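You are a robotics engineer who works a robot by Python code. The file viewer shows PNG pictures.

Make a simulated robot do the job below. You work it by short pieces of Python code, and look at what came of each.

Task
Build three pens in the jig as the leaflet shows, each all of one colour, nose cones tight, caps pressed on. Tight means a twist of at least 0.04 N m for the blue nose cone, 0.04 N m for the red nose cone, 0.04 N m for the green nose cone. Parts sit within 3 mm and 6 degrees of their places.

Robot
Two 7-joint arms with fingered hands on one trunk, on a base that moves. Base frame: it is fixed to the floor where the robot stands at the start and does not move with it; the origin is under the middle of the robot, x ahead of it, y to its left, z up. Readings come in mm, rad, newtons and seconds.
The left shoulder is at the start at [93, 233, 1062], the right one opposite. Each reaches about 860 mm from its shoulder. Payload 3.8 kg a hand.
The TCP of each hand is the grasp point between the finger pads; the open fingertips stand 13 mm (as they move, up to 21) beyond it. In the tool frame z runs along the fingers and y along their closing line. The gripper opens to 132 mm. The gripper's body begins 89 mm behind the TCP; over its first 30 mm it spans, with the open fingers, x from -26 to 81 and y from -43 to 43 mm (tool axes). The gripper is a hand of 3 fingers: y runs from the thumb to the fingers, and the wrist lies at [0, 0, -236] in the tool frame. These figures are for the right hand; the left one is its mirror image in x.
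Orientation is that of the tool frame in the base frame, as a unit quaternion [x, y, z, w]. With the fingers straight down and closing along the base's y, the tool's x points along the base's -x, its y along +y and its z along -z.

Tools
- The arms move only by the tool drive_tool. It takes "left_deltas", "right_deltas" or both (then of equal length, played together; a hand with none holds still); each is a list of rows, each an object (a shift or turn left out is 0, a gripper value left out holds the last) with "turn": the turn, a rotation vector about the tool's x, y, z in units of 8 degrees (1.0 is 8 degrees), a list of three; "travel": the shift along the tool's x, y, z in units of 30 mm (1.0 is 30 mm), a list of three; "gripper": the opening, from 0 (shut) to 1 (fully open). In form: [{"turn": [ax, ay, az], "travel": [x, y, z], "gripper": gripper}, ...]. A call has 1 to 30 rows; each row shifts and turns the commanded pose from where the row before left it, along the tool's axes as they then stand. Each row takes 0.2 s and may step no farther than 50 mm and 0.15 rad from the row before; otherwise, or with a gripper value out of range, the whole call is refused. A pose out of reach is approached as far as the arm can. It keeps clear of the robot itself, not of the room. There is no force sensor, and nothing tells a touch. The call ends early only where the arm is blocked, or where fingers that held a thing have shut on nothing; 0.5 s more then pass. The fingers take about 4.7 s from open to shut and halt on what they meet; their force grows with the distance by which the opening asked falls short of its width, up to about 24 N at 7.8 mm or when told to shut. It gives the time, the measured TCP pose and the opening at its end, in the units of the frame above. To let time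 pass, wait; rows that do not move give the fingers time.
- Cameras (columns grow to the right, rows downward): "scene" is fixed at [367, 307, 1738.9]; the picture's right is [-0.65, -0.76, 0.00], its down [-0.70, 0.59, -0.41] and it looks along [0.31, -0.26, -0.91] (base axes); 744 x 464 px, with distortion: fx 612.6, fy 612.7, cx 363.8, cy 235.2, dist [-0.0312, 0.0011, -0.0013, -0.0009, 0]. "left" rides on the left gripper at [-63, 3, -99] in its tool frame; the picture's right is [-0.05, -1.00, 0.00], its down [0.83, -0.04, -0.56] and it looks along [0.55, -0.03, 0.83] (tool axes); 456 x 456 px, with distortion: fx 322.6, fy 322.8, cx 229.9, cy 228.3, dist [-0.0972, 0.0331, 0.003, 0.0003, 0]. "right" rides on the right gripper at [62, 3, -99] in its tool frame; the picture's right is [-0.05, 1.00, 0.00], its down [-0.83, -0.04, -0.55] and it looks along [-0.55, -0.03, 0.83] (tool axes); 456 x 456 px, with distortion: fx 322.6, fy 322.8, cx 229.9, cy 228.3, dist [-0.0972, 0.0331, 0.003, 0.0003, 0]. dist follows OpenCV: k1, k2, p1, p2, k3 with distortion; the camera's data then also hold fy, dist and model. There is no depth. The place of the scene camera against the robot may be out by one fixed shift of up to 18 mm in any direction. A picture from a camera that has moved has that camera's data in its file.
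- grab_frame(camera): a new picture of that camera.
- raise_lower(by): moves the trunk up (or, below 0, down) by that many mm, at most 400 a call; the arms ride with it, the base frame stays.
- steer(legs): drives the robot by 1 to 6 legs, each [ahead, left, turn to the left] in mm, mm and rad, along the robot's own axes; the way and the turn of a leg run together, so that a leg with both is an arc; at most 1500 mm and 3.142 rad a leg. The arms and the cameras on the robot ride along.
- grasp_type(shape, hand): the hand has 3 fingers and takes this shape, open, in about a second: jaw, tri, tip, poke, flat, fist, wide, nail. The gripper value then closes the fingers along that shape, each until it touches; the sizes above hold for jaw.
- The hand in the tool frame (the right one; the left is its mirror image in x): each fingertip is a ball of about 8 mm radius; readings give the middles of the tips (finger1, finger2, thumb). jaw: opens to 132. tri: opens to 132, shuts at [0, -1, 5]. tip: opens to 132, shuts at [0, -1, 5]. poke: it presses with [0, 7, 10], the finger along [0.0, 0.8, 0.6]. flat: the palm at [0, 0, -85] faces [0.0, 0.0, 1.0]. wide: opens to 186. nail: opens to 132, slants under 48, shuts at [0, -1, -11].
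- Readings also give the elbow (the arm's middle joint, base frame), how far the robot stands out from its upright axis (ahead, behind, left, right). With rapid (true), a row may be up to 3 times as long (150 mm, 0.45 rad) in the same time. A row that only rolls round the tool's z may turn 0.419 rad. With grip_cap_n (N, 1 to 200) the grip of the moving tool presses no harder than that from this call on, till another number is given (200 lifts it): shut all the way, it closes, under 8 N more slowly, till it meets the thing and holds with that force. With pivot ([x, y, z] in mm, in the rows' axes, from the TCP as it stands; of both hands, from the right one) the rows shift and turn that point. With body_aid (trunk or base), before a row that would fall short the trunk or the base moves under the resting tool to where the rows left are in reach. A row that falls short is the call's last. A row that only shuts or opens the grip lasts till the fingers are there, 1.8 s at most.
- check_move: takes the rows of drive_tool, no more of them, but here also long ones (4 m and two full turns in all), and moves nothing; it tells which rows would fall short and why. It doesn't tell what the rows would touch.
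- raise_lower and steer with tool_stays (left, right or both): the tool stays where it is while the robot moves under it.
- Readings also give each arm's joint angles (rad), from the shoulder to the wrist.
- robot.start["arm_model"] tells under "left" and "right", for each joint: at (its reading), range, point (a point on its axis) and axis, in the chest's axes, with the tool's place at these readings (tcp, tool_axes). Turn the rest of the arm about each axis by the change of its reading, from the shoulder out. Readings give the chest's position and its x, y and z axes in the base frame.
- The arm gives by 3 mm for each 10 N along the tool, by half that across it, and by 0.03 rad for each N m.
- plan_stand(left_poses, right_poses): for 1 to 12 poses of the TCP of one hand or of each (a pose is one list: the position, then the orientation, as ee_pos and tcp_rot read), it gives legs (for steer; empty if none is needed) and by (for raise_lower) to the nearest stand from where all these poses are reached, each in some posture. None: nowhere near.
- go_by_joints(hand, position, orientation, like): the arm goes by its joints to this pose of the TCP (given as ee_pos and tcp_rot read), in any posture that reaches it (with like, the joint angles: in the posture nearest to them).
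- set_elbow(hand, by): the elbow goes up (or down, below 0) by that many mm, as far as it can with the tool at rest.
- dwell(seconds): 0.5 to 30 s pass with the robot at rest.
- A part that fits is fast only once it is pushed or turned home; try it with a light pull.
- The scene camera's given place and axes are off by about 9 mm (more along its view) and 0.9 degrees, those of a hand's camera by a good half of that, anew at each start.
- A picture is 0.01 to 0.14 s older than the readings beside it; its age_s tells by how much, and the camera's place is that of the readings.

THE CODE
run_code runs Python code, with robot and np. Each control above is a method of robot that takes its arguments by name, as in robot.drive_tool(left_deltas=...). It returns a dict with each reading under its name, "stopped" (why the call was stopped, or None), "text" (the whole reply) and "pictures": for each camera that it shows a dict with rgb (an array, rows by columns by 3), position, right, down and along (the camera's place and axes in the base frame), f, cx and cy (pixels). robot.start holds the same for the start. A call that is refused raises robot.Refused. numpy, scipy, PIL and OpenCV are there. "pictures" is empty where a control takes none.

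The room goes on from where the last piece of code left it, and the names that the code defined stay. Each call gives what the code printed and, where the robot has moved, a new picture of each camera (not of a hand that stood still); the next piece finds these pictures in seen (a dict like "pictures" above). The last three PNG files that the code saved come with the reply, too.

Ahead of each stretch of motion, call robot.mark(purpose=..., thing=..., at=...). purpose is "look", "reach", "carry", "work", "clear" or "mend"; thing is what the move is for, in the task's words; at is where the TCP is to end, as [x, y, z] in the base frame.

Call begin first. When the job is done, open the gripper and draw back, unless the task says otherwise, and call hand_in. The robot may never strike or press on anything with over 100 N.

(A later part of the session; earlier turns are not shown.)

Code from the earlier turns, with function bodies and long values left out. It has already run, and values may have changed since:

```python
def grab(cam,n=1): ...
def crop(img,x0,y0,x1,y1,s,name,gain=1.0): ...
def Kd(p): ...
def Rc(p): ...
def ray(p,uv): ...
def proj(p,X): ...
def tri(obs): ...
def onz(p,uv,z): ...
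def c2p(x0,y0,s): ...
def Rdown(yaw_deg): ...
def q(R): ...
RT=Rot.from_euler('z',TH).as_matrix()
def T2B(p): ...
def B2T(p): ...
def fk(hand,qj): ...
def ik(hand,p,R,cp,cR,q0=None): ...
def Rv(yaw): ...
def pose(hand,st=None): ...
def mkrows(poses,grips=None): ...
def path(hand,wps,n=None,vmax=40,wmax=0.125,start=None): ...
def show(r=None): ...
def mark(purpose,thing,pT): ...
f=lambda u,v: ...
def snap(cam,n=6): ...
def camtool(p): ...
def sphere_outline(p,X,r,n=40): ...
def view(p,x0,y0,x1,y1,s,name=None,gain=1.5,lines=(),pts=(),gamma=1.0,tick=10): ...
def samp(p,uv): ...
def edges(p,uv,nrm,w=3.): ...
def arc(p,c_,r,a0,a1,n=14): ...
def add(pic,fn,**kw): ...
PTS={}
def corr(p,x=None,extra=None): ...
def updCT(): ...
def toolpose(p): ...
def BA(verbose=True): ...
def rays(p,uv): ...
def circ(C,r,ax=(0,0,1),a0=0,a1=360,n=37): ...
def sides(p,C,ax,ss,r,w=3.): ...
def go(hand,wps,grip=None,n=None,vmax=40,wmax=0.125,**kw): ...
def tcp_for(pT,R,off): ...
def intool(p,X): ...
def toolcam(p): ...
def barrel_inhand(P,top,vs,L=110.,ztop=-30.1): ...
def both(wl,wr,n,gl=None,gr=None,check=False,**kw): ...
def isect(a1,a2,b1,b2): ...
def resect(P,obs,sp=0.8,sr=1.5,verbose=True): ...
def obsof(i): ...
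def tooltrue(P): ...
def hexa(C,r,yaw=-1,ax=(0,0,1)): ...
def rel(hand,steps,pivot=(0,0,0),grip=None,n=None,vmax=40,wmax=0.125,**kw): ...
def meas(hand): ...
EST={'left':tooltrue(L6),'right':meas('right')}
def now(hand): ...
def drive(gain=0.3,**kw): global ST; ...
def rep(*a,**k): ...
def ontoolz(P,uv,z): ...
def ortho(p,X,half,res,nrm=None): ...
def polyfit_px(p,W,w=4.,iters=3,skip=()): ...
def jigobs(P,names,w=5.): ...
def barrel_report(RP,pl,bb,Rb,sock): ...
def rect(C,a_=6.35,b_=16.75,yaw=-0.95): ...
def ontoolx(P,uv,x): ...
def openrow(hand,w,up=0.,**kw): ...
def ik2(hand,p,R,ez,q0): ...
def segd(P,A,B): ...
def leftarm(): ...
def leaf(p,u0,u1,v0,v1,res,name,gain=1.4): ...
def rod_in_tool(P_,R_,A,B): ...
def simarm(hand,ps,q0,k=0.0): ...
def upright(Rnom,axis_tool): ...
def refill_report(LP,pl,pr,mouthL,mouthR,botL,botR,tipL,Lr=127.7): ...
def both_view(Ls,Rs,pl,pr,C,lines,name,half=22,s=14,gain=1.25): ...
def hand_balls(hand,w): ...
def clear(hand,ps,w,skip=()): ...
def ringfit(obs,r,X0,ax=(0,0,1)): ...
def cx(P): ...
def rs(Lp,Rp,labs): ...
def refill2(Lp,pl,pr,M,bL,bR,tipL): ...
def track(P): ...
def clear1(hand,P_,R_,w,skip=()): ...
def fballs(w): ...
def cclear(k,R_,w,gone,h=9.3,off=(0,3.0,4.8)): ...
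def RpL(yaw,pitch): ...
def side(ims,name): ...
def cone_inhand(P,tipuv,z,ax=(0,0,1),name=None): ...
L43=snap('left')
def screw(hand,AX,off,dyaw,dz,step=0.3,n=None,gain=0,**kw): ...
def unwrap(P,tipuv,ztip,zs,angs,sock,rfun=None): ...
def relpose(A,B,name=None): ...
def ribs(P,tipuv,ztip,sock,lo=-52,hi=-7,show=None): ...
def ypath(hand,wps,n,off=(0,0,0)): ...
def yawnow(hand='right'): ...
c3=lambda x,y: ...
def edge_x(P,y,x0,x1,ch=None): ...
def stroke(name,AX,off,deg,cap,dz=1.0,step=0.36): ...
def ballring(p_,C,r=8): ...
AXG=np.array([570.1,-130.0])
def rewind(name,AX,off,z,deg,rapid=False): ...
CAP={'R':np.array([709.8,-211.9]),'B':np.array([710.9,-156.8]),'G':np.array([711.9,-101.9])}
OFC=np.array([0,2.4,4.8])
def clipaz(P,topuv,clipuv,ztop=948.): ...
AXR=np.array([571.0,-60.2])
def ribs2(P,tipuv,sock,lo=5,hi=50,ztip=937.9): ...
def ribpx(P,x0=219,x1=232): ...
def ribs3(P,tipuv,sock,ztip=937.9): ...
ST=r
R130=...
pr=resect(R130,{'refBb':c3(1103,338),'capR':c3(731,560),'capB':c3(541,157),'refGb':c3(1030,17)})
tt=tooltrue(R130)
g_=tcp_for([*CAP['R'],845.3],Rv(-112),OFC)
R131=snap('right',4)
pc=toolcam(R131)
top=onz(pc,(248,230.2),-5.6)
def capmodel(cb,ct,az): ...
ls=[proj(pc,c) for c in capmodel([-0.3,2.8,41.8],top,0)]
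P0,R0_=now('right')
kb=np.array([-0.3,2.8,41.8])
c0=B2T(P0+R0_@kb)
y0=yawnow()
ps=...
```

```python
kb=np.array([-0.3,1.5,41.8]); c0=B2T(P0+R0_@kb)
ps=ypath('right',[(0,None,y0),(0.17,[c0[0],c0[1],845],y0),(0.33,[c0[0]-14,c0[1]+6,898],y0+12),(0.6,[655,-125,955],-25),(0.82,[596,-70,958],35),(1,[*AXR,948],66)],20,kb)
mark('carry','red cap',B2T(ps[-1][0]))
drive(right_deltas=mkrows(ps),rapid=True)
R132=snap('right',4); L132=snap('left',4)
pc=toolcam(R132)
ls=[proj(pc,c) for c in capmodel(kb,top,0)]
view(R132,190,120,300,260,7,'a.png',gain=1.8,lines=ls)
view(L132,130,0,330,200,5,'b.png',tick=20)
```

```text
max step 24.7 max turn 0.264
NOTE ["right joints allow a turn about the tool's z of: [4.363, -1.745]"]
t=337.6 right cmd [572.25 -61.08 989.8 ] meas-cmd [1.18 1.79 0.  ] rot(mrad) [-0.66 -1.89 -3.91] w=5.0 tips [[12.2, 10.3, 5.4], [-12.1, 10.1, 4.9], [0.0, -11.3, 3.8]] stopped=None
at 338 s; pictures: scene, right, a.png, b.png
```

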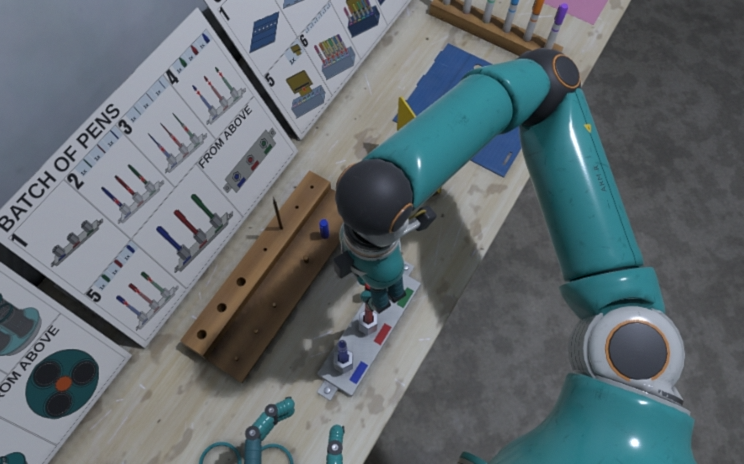

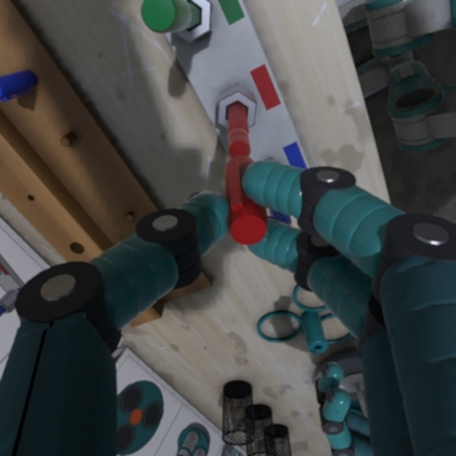

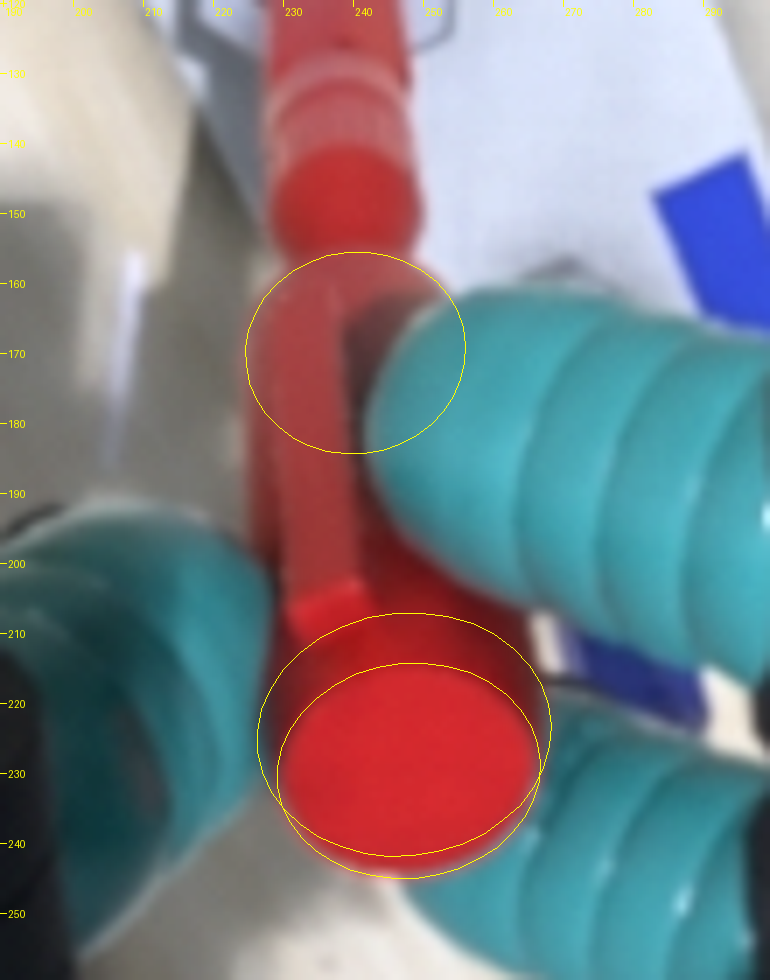

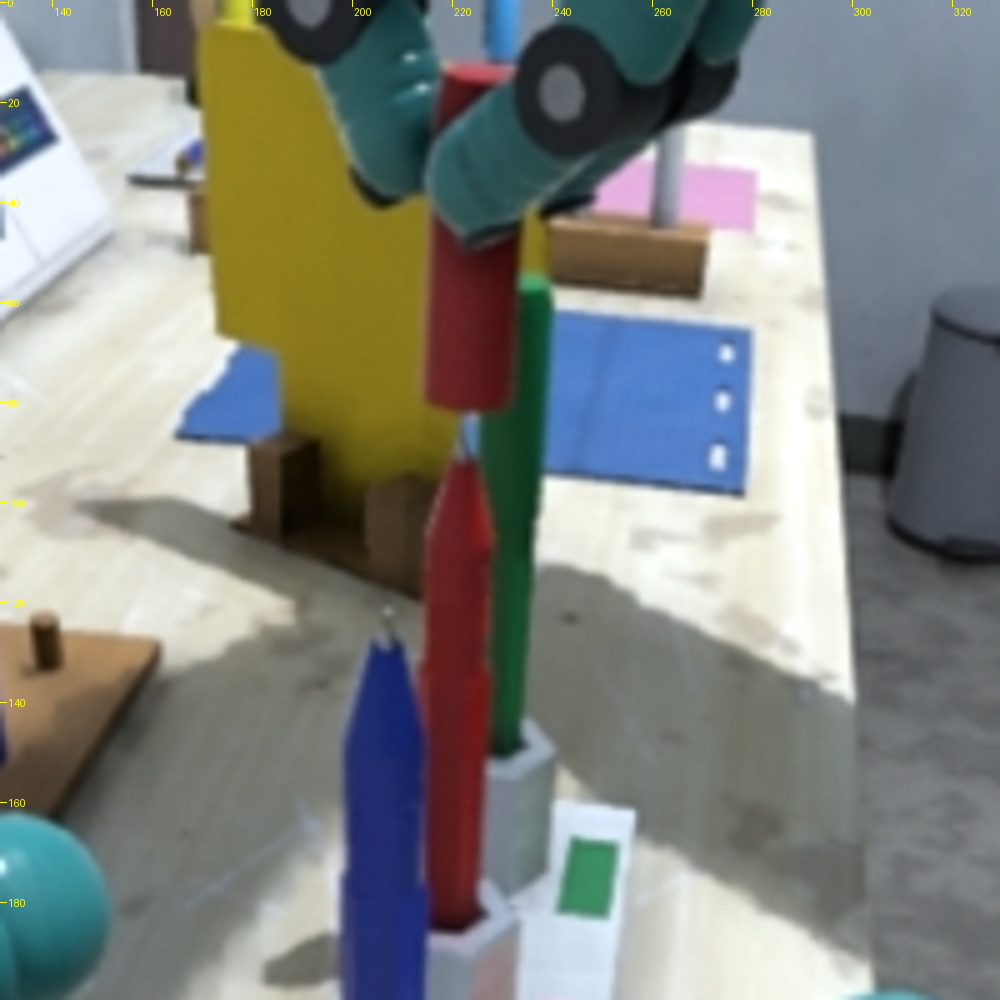

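```python
o=jigobs(R132,['labR','sockR'])
view(R132,120,0,340,190,6,'a.png',gain=1.3,tick=20,pts=[proj(corr(R132),PTS[k]) for k in ('labR','sockR','sockG','labG','labB')])
print(proj(corr(R132),PTS['capB']),proj(corr(R132),PTS['holeR']),proj(corr(R132),PTS['refRb']))
view(R132,0,60,150,270,5,'b.png',gain=1.5,tick=20)
```

```text
labR [-0.63  1.79] 0.1;  sockR [-0.71  2.98] 0.25;
[-6.24 87.75] [ 76.6  246.54] [ 30.54 196.32]
at 338 s; pictures: a.png, b.png
```

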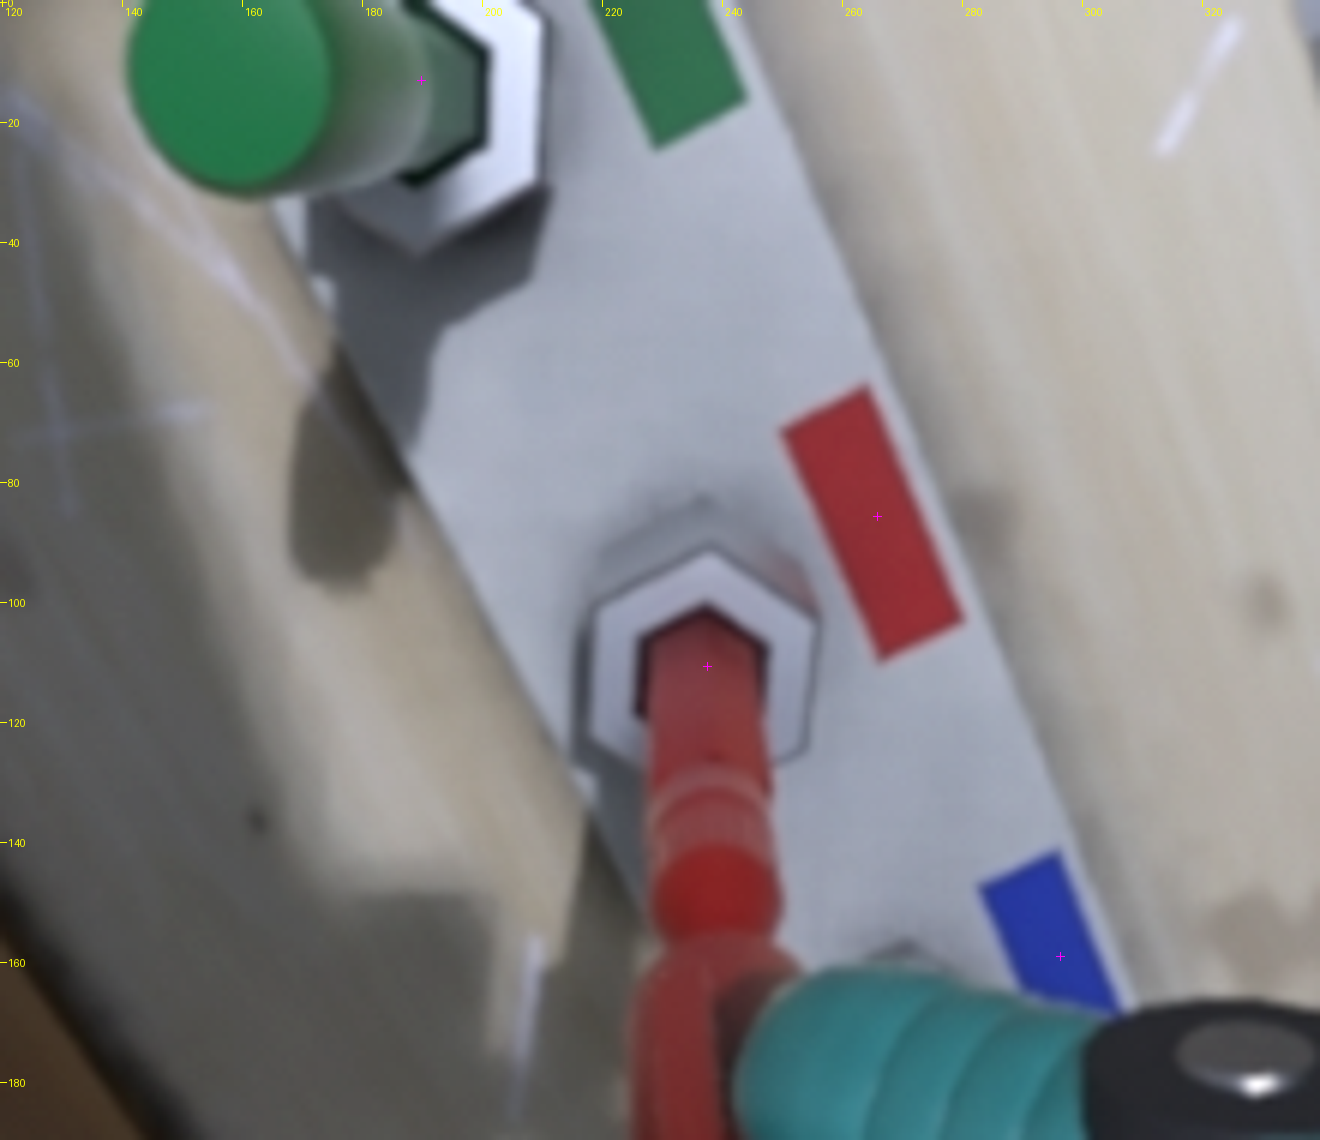

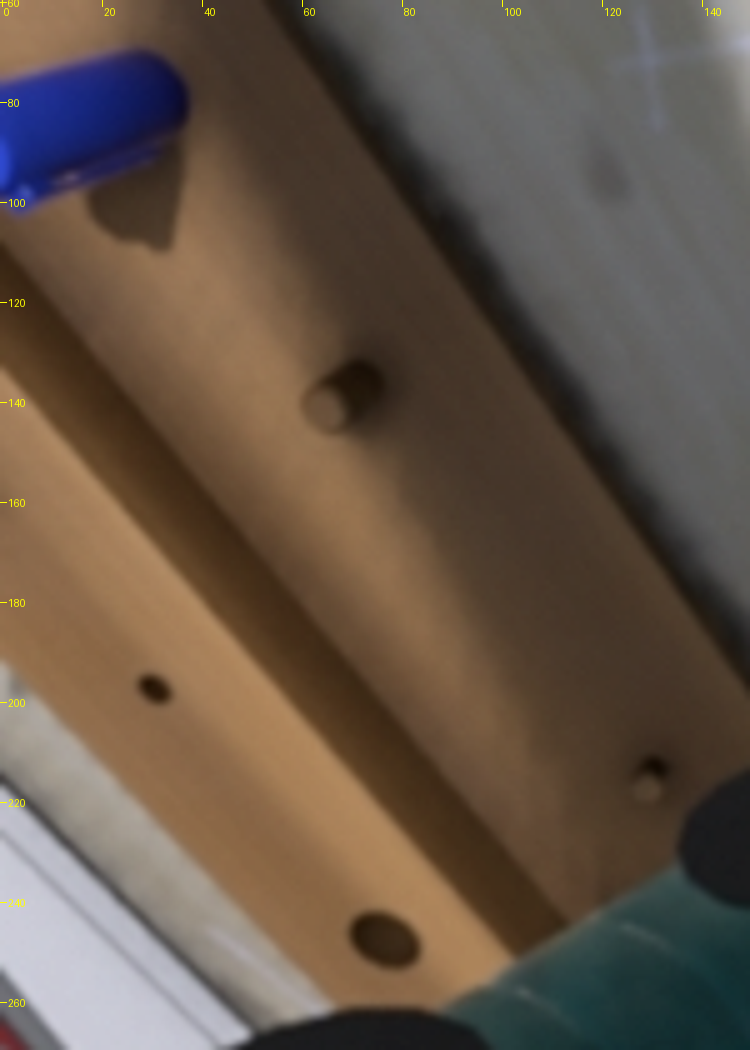

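```python
o.update({'refRb':((154.5+.5)/5-.5,60+(689+.5)/5-.5),'holeR':((385+.5)/5-.5,60+(940+.5)/5-.5)})
pr=resect(R132,o); tt=tooltrue(R132)
print('tcp',B2T(tt[0]),'cap base',B2T(tt[0]+tt[1]@kb),'cap top',B2T(tt[0]+tt[1]@top))
Y=RT.T@tt[1][:,1]; print('yaw',np.degrees(np.arctan2(Y[1],Y[0]))-90)
zt=(tt[0]+tt[1]@top)[2]
clipaz(R132,(248,229.5),(236.3,206.6),zt)
print('green top',B2T(onz(pr,(157.8,12.5),948)))
ls=[proj(pr,circ(T2B([*AXR,z]),r)) for z,r in ((900,5.0),(921.5,4.9))]
view(R132,200,80,280,190,9,'a.png',gain=1.5,lines=ls)
```

```text
resect [-0.7  -1.45  0.09 -0.18 -0.24  0.89] rms 0.32
tcp [572.3  -60.74 990.09] cap base [571.11 -59.88 948.29] cap top [570.33 -58.74 995.69]
yaw 65.88831238324067
top [571.34 -57.89 995.69] dz 3.2 clip azimuth -87.8
green top [ 570.   -129.97  948.  ]
at 338 s; pictures: a.png
```

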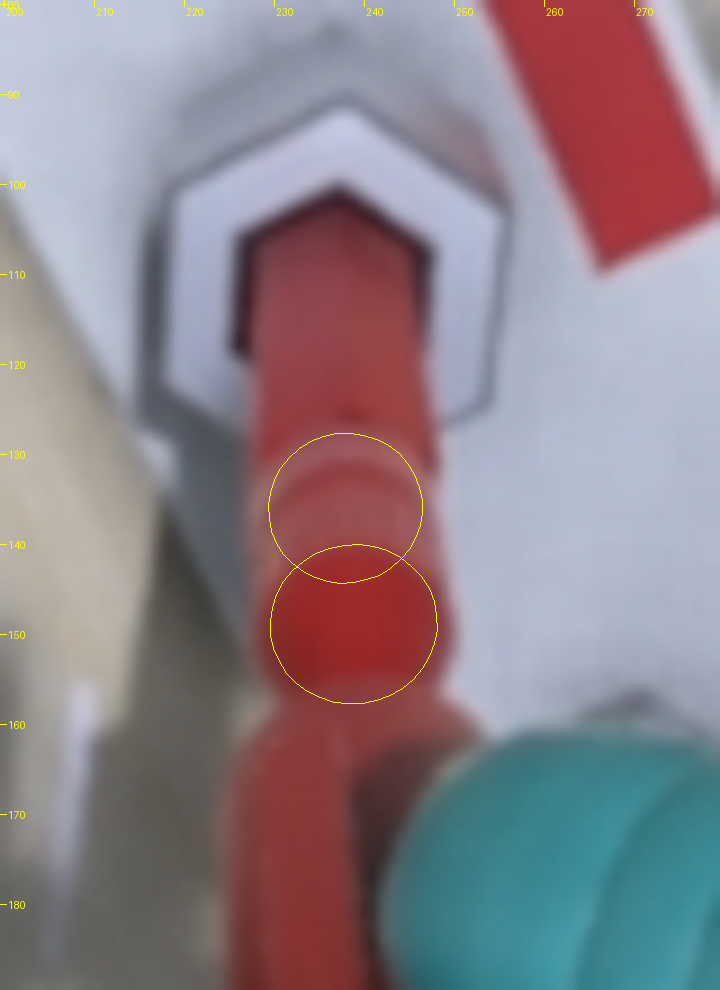

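```python
a=view(R130,150,10,220,80,10,gain=1.3); b=view(R131,135,15,215,95,9,gain=1.5); c=view(R132,215,185,280,255,10,gain=1.5)
side([a,b,c],'a.png')
```

```text
at 338 s; pictures: none, as the robot has not moved
```

View /workdir/runs/start0/a.png

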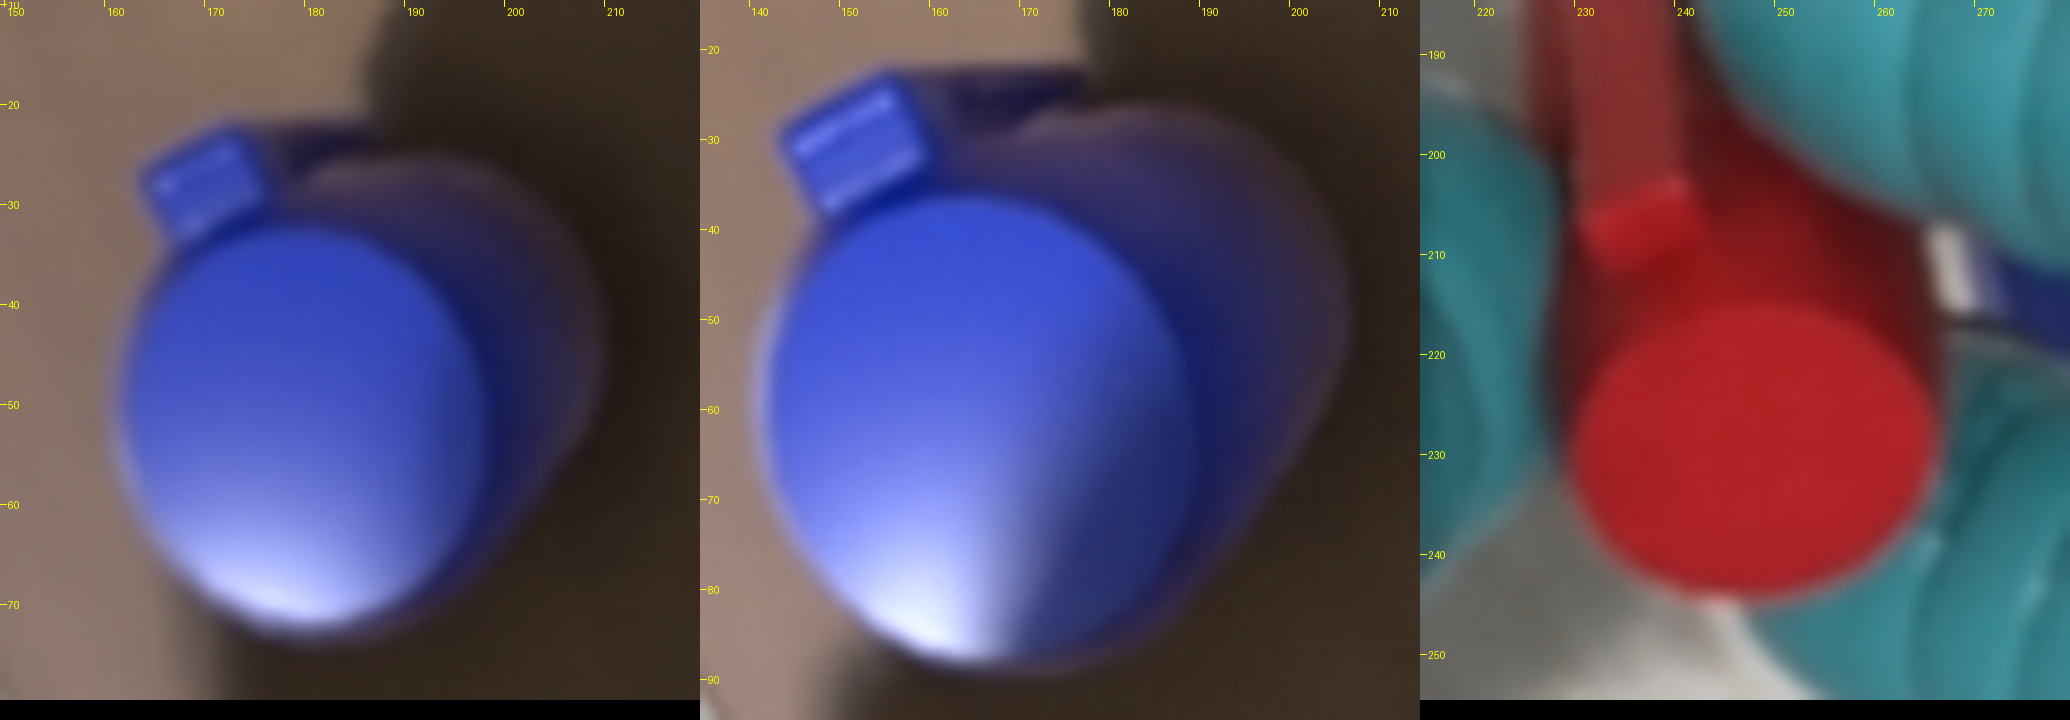

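```python
def caz(P,tu,cu,zt):
    p_=corr(P); a=onz(p_,tu,zt)
    for dz in (2.5,3,3.5,4):
        d=B2T(onz(p_,cu,zt-dz)-a); print('  dz',dz,'r',np.hypot(*d[:2]).round(2),'az',np.degrees(np.arctan2(d[1],d[0])).round(1),end=';')
    print()
f1=lambda x,y:(150+(x+.5)/10-.5,10+(y+.5)/10-.5)
f2=lambda x,y:(135+(x-700+.5)/9-.5,15+(y+.5)/9-.5)
f3=lambda x,y:(215+(x-1420+.5)/10-.5,185+(y+.5)/10-.5)
caz(R130,f1(306,433),f1(206,183),855.5)
caz(R131,f2(982,437),f2(857,144),855.5)
caz(R132,f3(1757,449),f3(1642,224),zt)
```

```text
dz 2.5 r 8.17 az 87.8;  dz 3 r 8.19 az 88.3;  dz 3.5 r 8.22 az 88.9;  dz 4 r 8.24 az 89.4;
  dz 2.5 r 8.08 az 88.2;  dz 3 r 8.11 az 89.0;  dz 3.5 r 8.15 az 89.7;  dz 4 r 8.18 az 90.4;
  dz 2.5 r 8.2 az -89.0;  dz 3 r 7.93 az -88.1;  dz 3.5 r 7.67 az -87.1;  dz 4 r 7.41 az -86.1;
at 338 s; pictures: none, as the robot has not moved
```

```python
EST['right']=tt
cb=B2T(tt[0]+tt[1]@kb); sh=np.r_[AXR-cb[:2],0]; print(sh)
mark('carry','red cap',B2T(tt[0])+sh+[0,0,-38])
rel('right',[(sh+[0,0,-10],[0,0,-np.radians(2.5)]),(sh+[0.3,-0.4,-38],None)],pivot=kb,n=7,gain=0)
R133=snap('right',4); L133=snap('left',4)
view(R133,190,100,300,260,6,'a.png',gain=1.8,lines=[proj(toolcam(R133),c) for c in capmodel(kb,top,0)])
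view(L133,150,20,310,200,5,'b.png',tick=20)
```

```text
[-0.11 -0.32  0.  ]
NOTE ["right joints allow a turn about the tool's z of: [4.363, -1.745]"]
t=339.4 right cmd [572.45 -61.51 952.09] meas-cmd [0.44 0.55 0.08] rot(mrad) [ 1.03 -0.21 -3.93] w=4.8 tips [[12.6, 9.2, 5.9], [-12.1, 10.1, 4.9], [0.0, -11.3, 3.8]] stopped=None
at 339 s; pictures: scene, right, a.png, b.png
```

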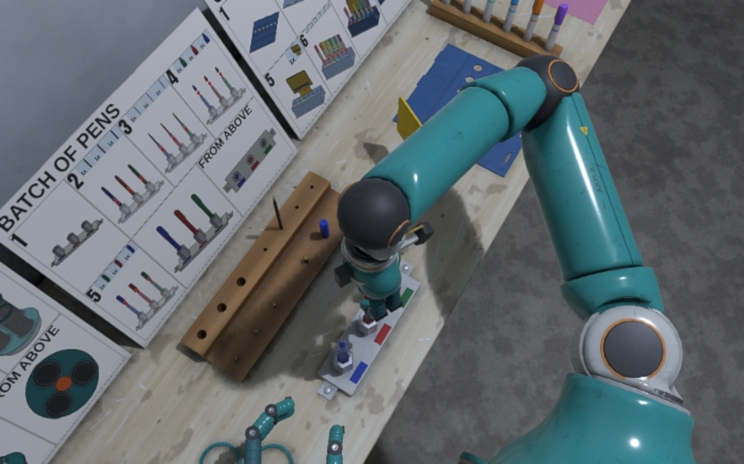

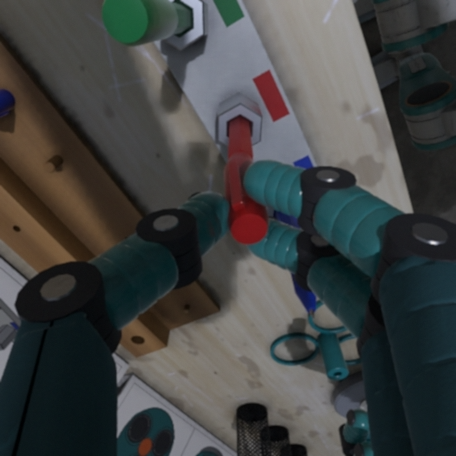

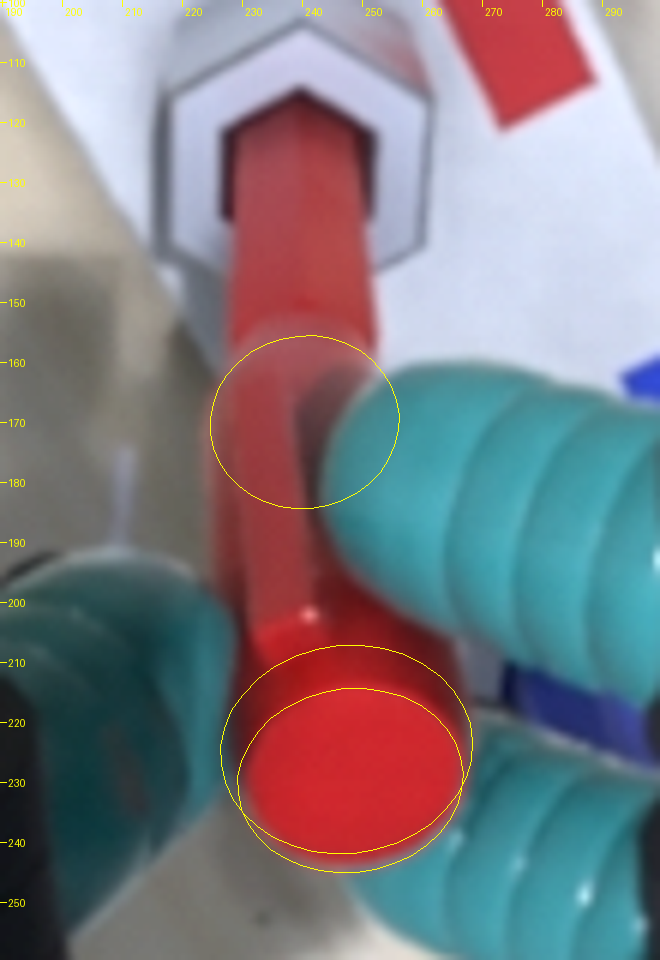

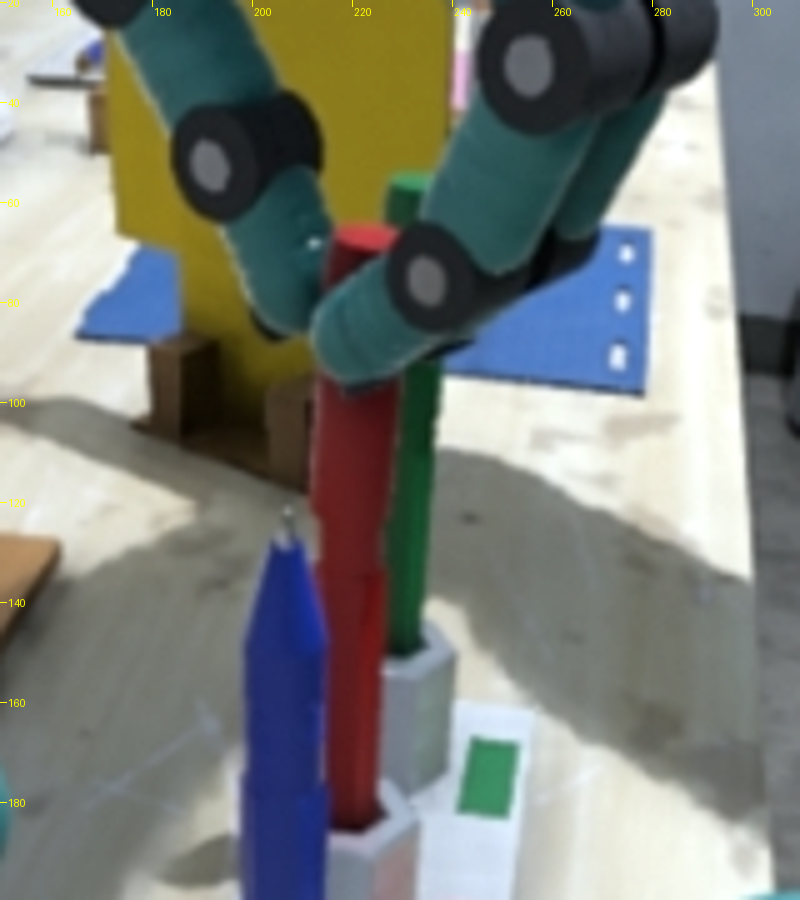

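```python
p_=B2T(now('right')[0]); mark('work','red cap',p_+[0,0,-18])
rel('right',[([0.1,0,-18],None)],pivot=kb,n=6,gain=0)
R134=snap('right',4); L134=snap('left',4)
a=view(R134,190,100,300,260,6,gain=1.8,lines=[proj(toolcam(R134),c) for c in capmodel(kb,top,0)])
pl=corr(L134,None,L43['extra'])
b=view(L134,170,30,290,190,6,tick=20,pts=[proj(pl,T2B([*AXR,948])),proj(pl,T2B([*AXG,948]))])
side([a,b],'a.png')
```

```text
NOTE ["right joints allow a turn about the tool's z of: [4.363, -1.745]"]
t=341.0 right cmd [572.55 -61.51 934.09] meas-cmd [1.51 1.55 2.71] rot(mrad) [ 2.09 -2.51 -3.87] w=5.0 tips [[12.4, 10.0, 5.9], [-10.8, 8.6, 3.6], [0.0, -11.3, 3.8]] stopped=None
at 341 s; pictures: scene, right, a.png
```

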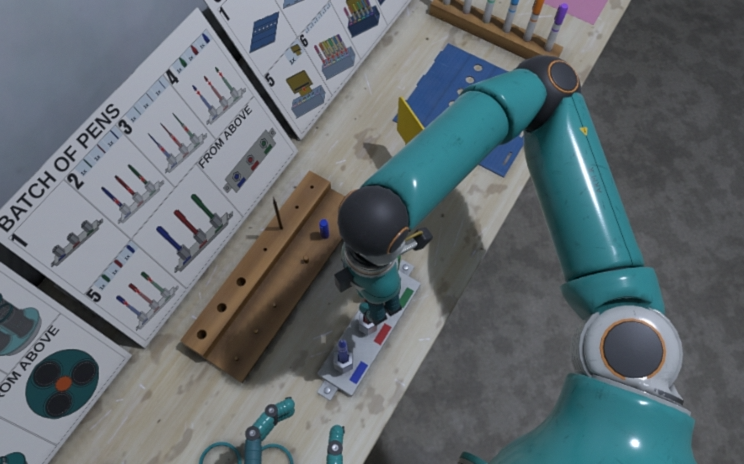

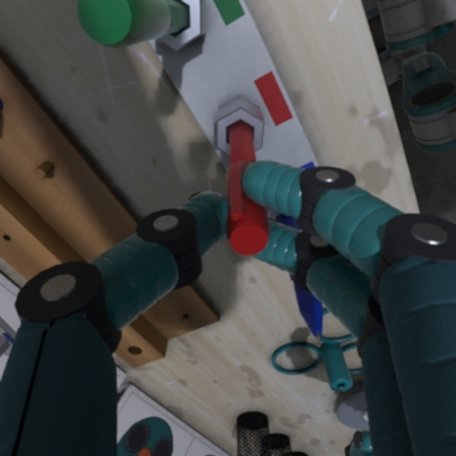

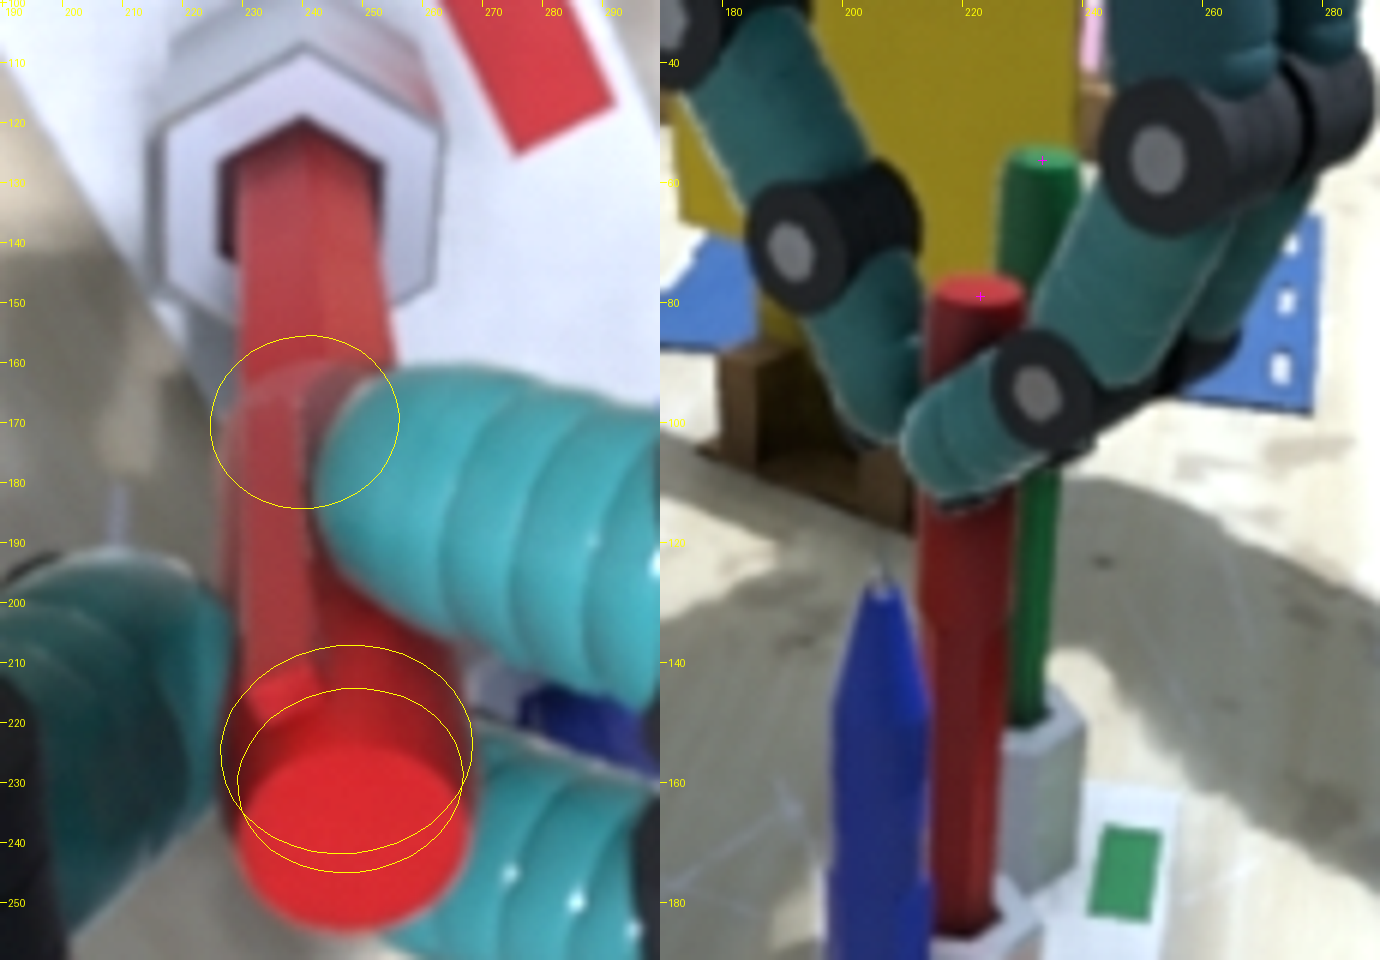

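```python
def tri2(p1,u1,p2,u2):
    A=np.zeros((3,3));b=np.zeros(3)
    for p,u in ((p1,u1),(p2,u2)):
        o_,v=ray(p,u); v=v/np.linalg.norm(v); M=np.eye(3)-np.outer(v,v); A+=M; b+=M@o_
    return B2T(np.linalg.solve(A,b))
side([view(L134,205,48,245,92,18,gain=1.3),view(R134,220,215,280,265,14,gain=1.3)],'b.png')
view(R134,0,0,456,456,3,'c.png',tick=50)
```

```text
at 341 s; pictures: b.png, c.png
```

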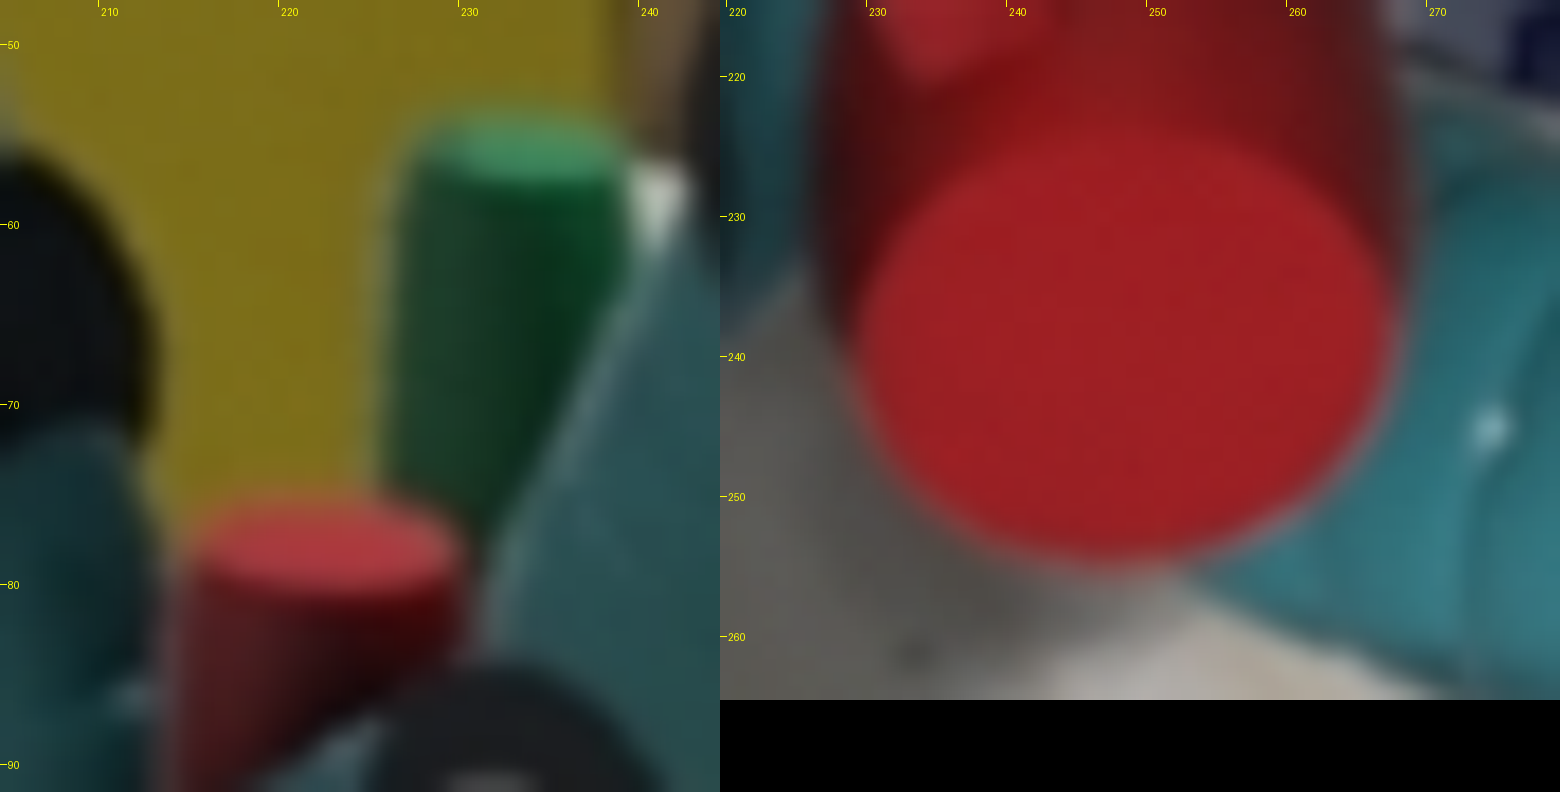

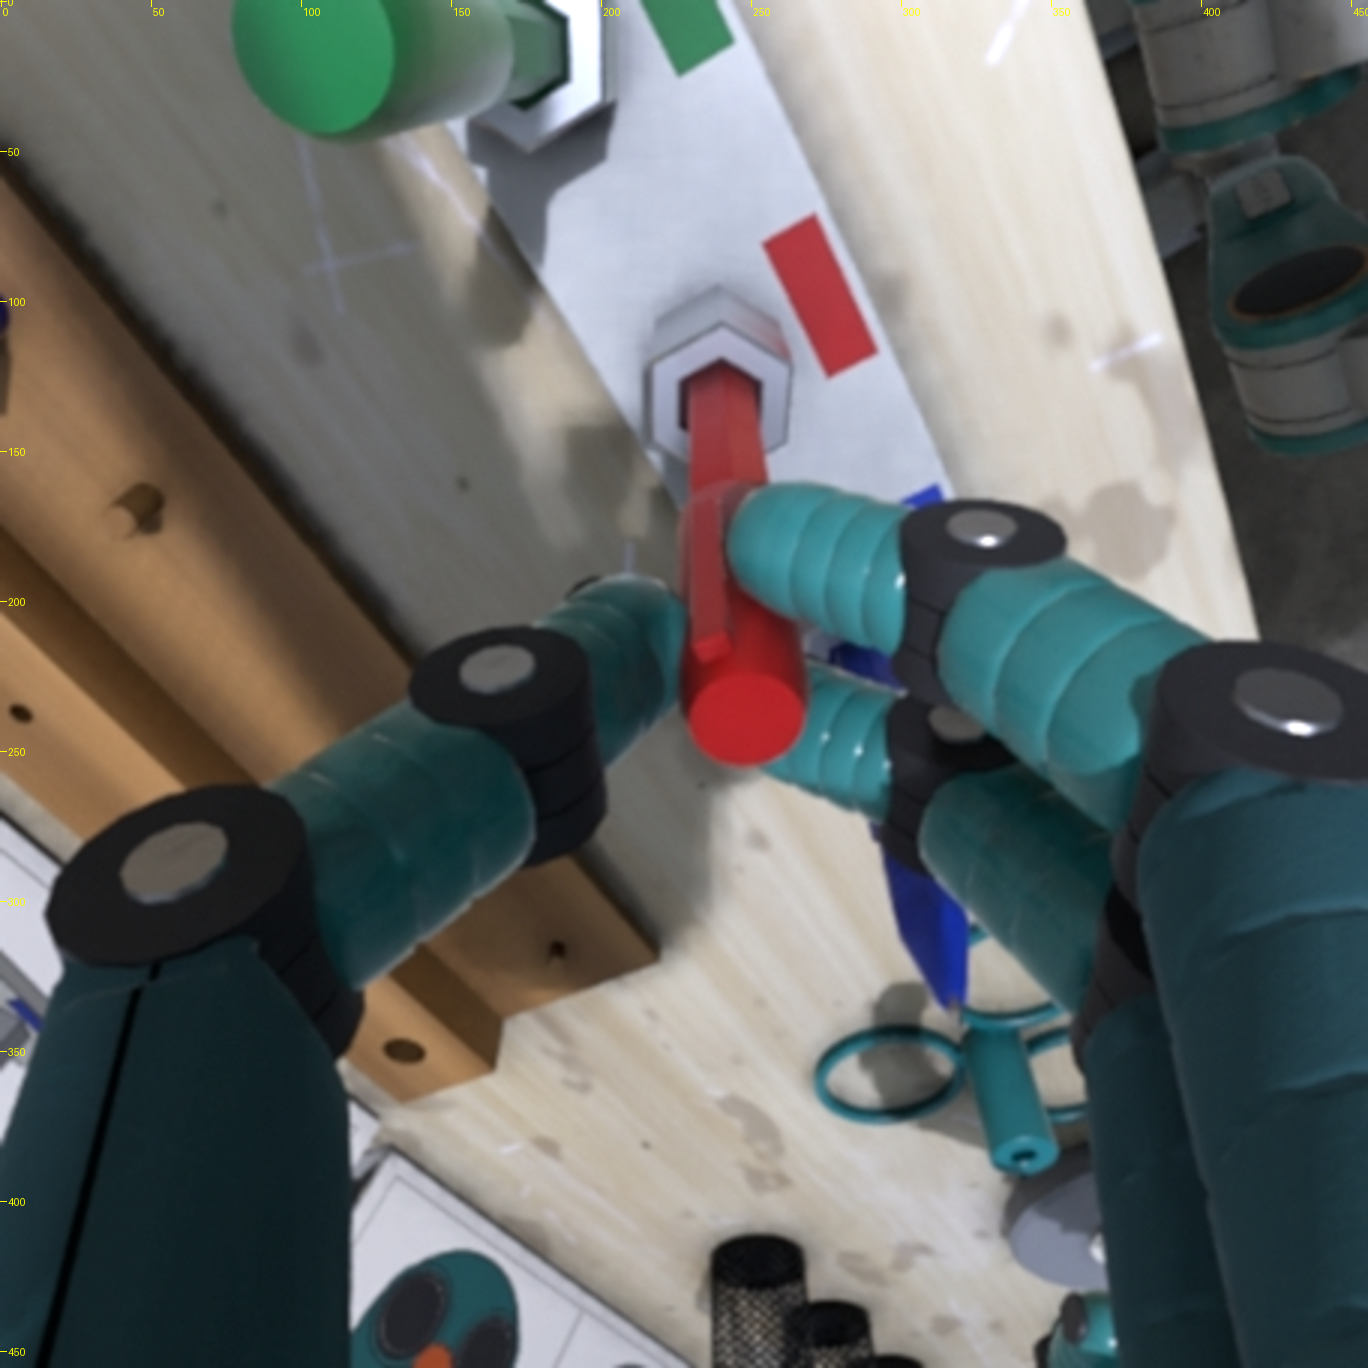

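```python
o=jigobs(R134,['labR','sockR']); o.update({'refRb':c3(21,713),'holeG':c3(404,1051)})
pr=resect(R134,o)
print('red',tri2(pl,(222.4,77.8),pr,(248.3,238.9)))
print('green',tri2(pl,(233.2,55.8),pr,c3(315,42)))
print('tcp',B2T(tooltrue(R134)[0]))
caz(R134,(248.3,238.9),c3(711,646),948.6)
```

```text
labR [-0.75  1.85] 0.1;  sockR [-0.38  3.2 ] 0.24;
resect [-0.67 -1.39  0.72 -0.42 -0.86  0.19] rms 0.44
red [571.18 -59.62 949.04]
green [ 569.87 -129.93  948.34]
tcp [573.08 -60.75 937.09]
  dz 2.5 r 8.2 az -92.9;  dz 3 r 7.92 az -92.0;  dz 3.5 r 7.64 az -91.0;  dz 4 r 7.36 az -89.9;
at 341 s; pictures: none, as the robot has not moved
```

```python
p_=B2T(now('right')[0]); mark('work','red cap',p_+[-0.3,-0.5,-5])
P0,R0_=now('right')
d=R0_.T@T2B([-0.3,-0.5,-5])/30
drive(right_deltas=[{'gripper':0.0}]+[{'travel':[float(x) for x in d/3]}]*3,grip_cap_n=12,gain=0)
R135=snap('right',4); L135=snap('left',4)
a=view(R135,190,100,300,270,6,gain=1.8)
b=view(L135,205,48,245,92,18,gain=1.3)
side([a,b],'a.png')
```

```text
NOTE ["right joints allow a turn about the tool's z of: [4.363, -1.745]"]
t=342.0 right cmd [572.25 -62.01 929.09] meas-cmd [-0.13  1.21  4.79] rot(mrad) [ 4.13 -2.99 -4.44] w=6.1 tips [[12.1, 9.2, 4.9], [-12.7, 8.0, 3.5], [-0.6, -10.6, 2.9]] stopped=None
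at 342 s; pictures: scene, a.png
```

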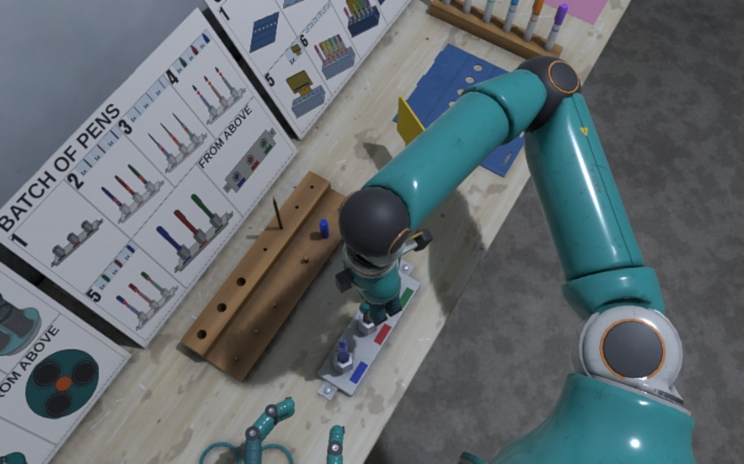

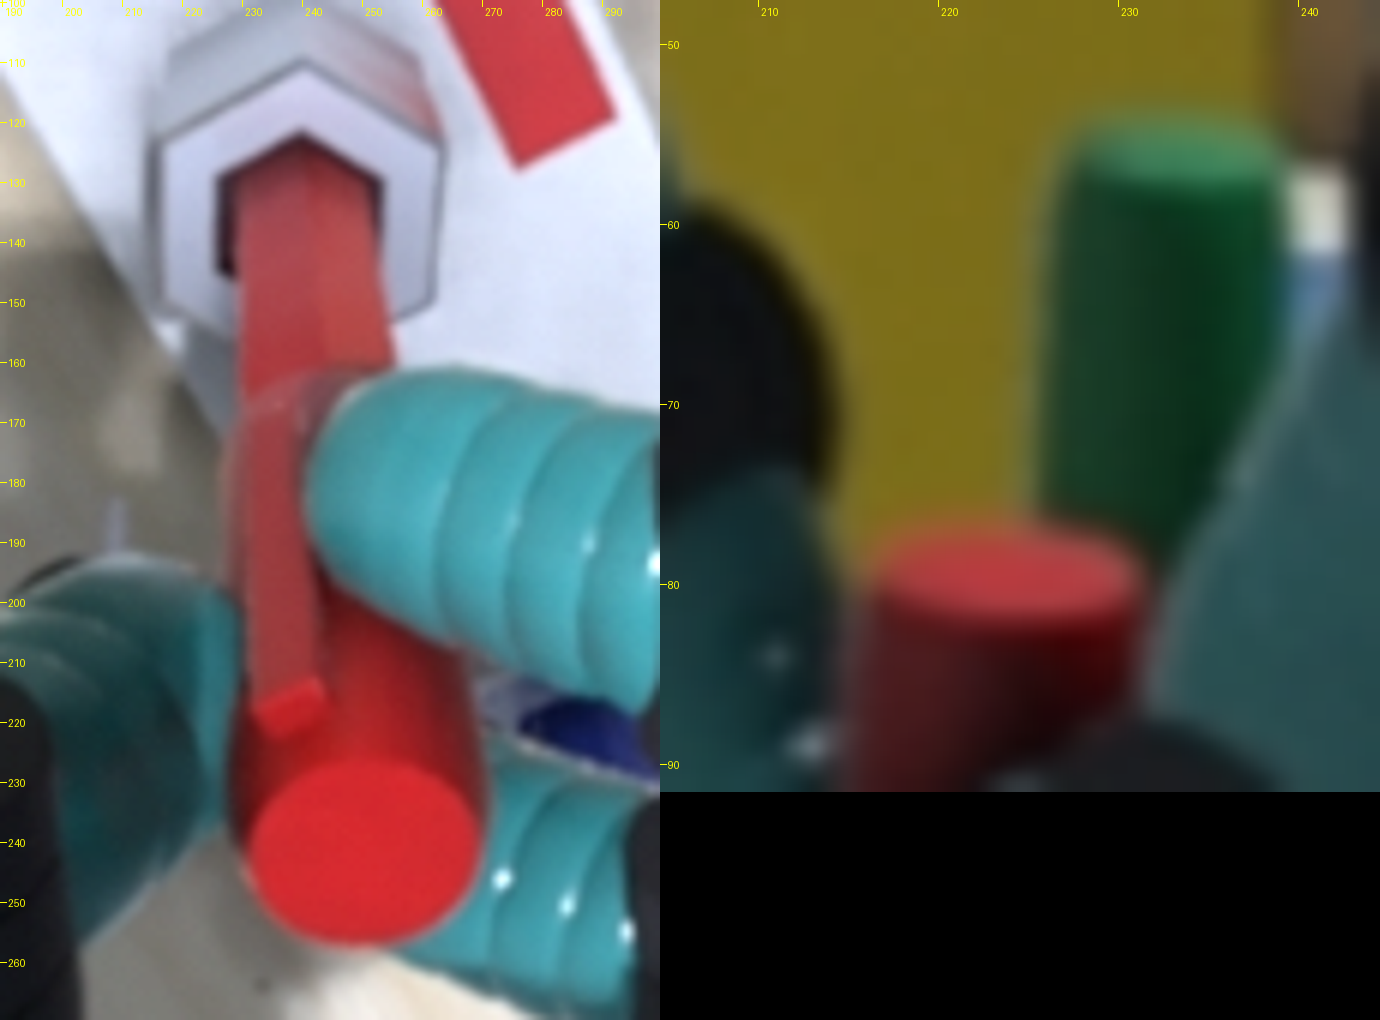

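```python
p_=B2T(now('right')[0]); mark('work','red cap',p_+[0,0,9])
rel('right',[([0.2,0.3,9],None)],pivot=kb,n=3,gain=0)
R136=snap('right',4); L136=snap('left',4)
side([view(L135,195,60,250,200,7,gain=1.8),view(L136,195,60,250,200,7,gain=1.8),view(R135,205,100,285,263,6,gain=1.6),view(R136,205,100,285,263,6,gain=1.6)],'a.png')
```

```text
NOTE ["right joints allow a turn about the tool's z of: [4.363, -1.745]"]
t=343.1 right cmd [572.45 -61.71 938.09] meas-cmd [ 1.56  0.88 -1.11] rot(mrad) [ 2.31  0.45 -4.92] w=5.9 tips [[12.1, 9.2, 4.9], [-12.8, 9.1, 4.1], [-0.6, -10.6, 2.9]] stopped=None
at 343 s; pictures: scene, a.png
```

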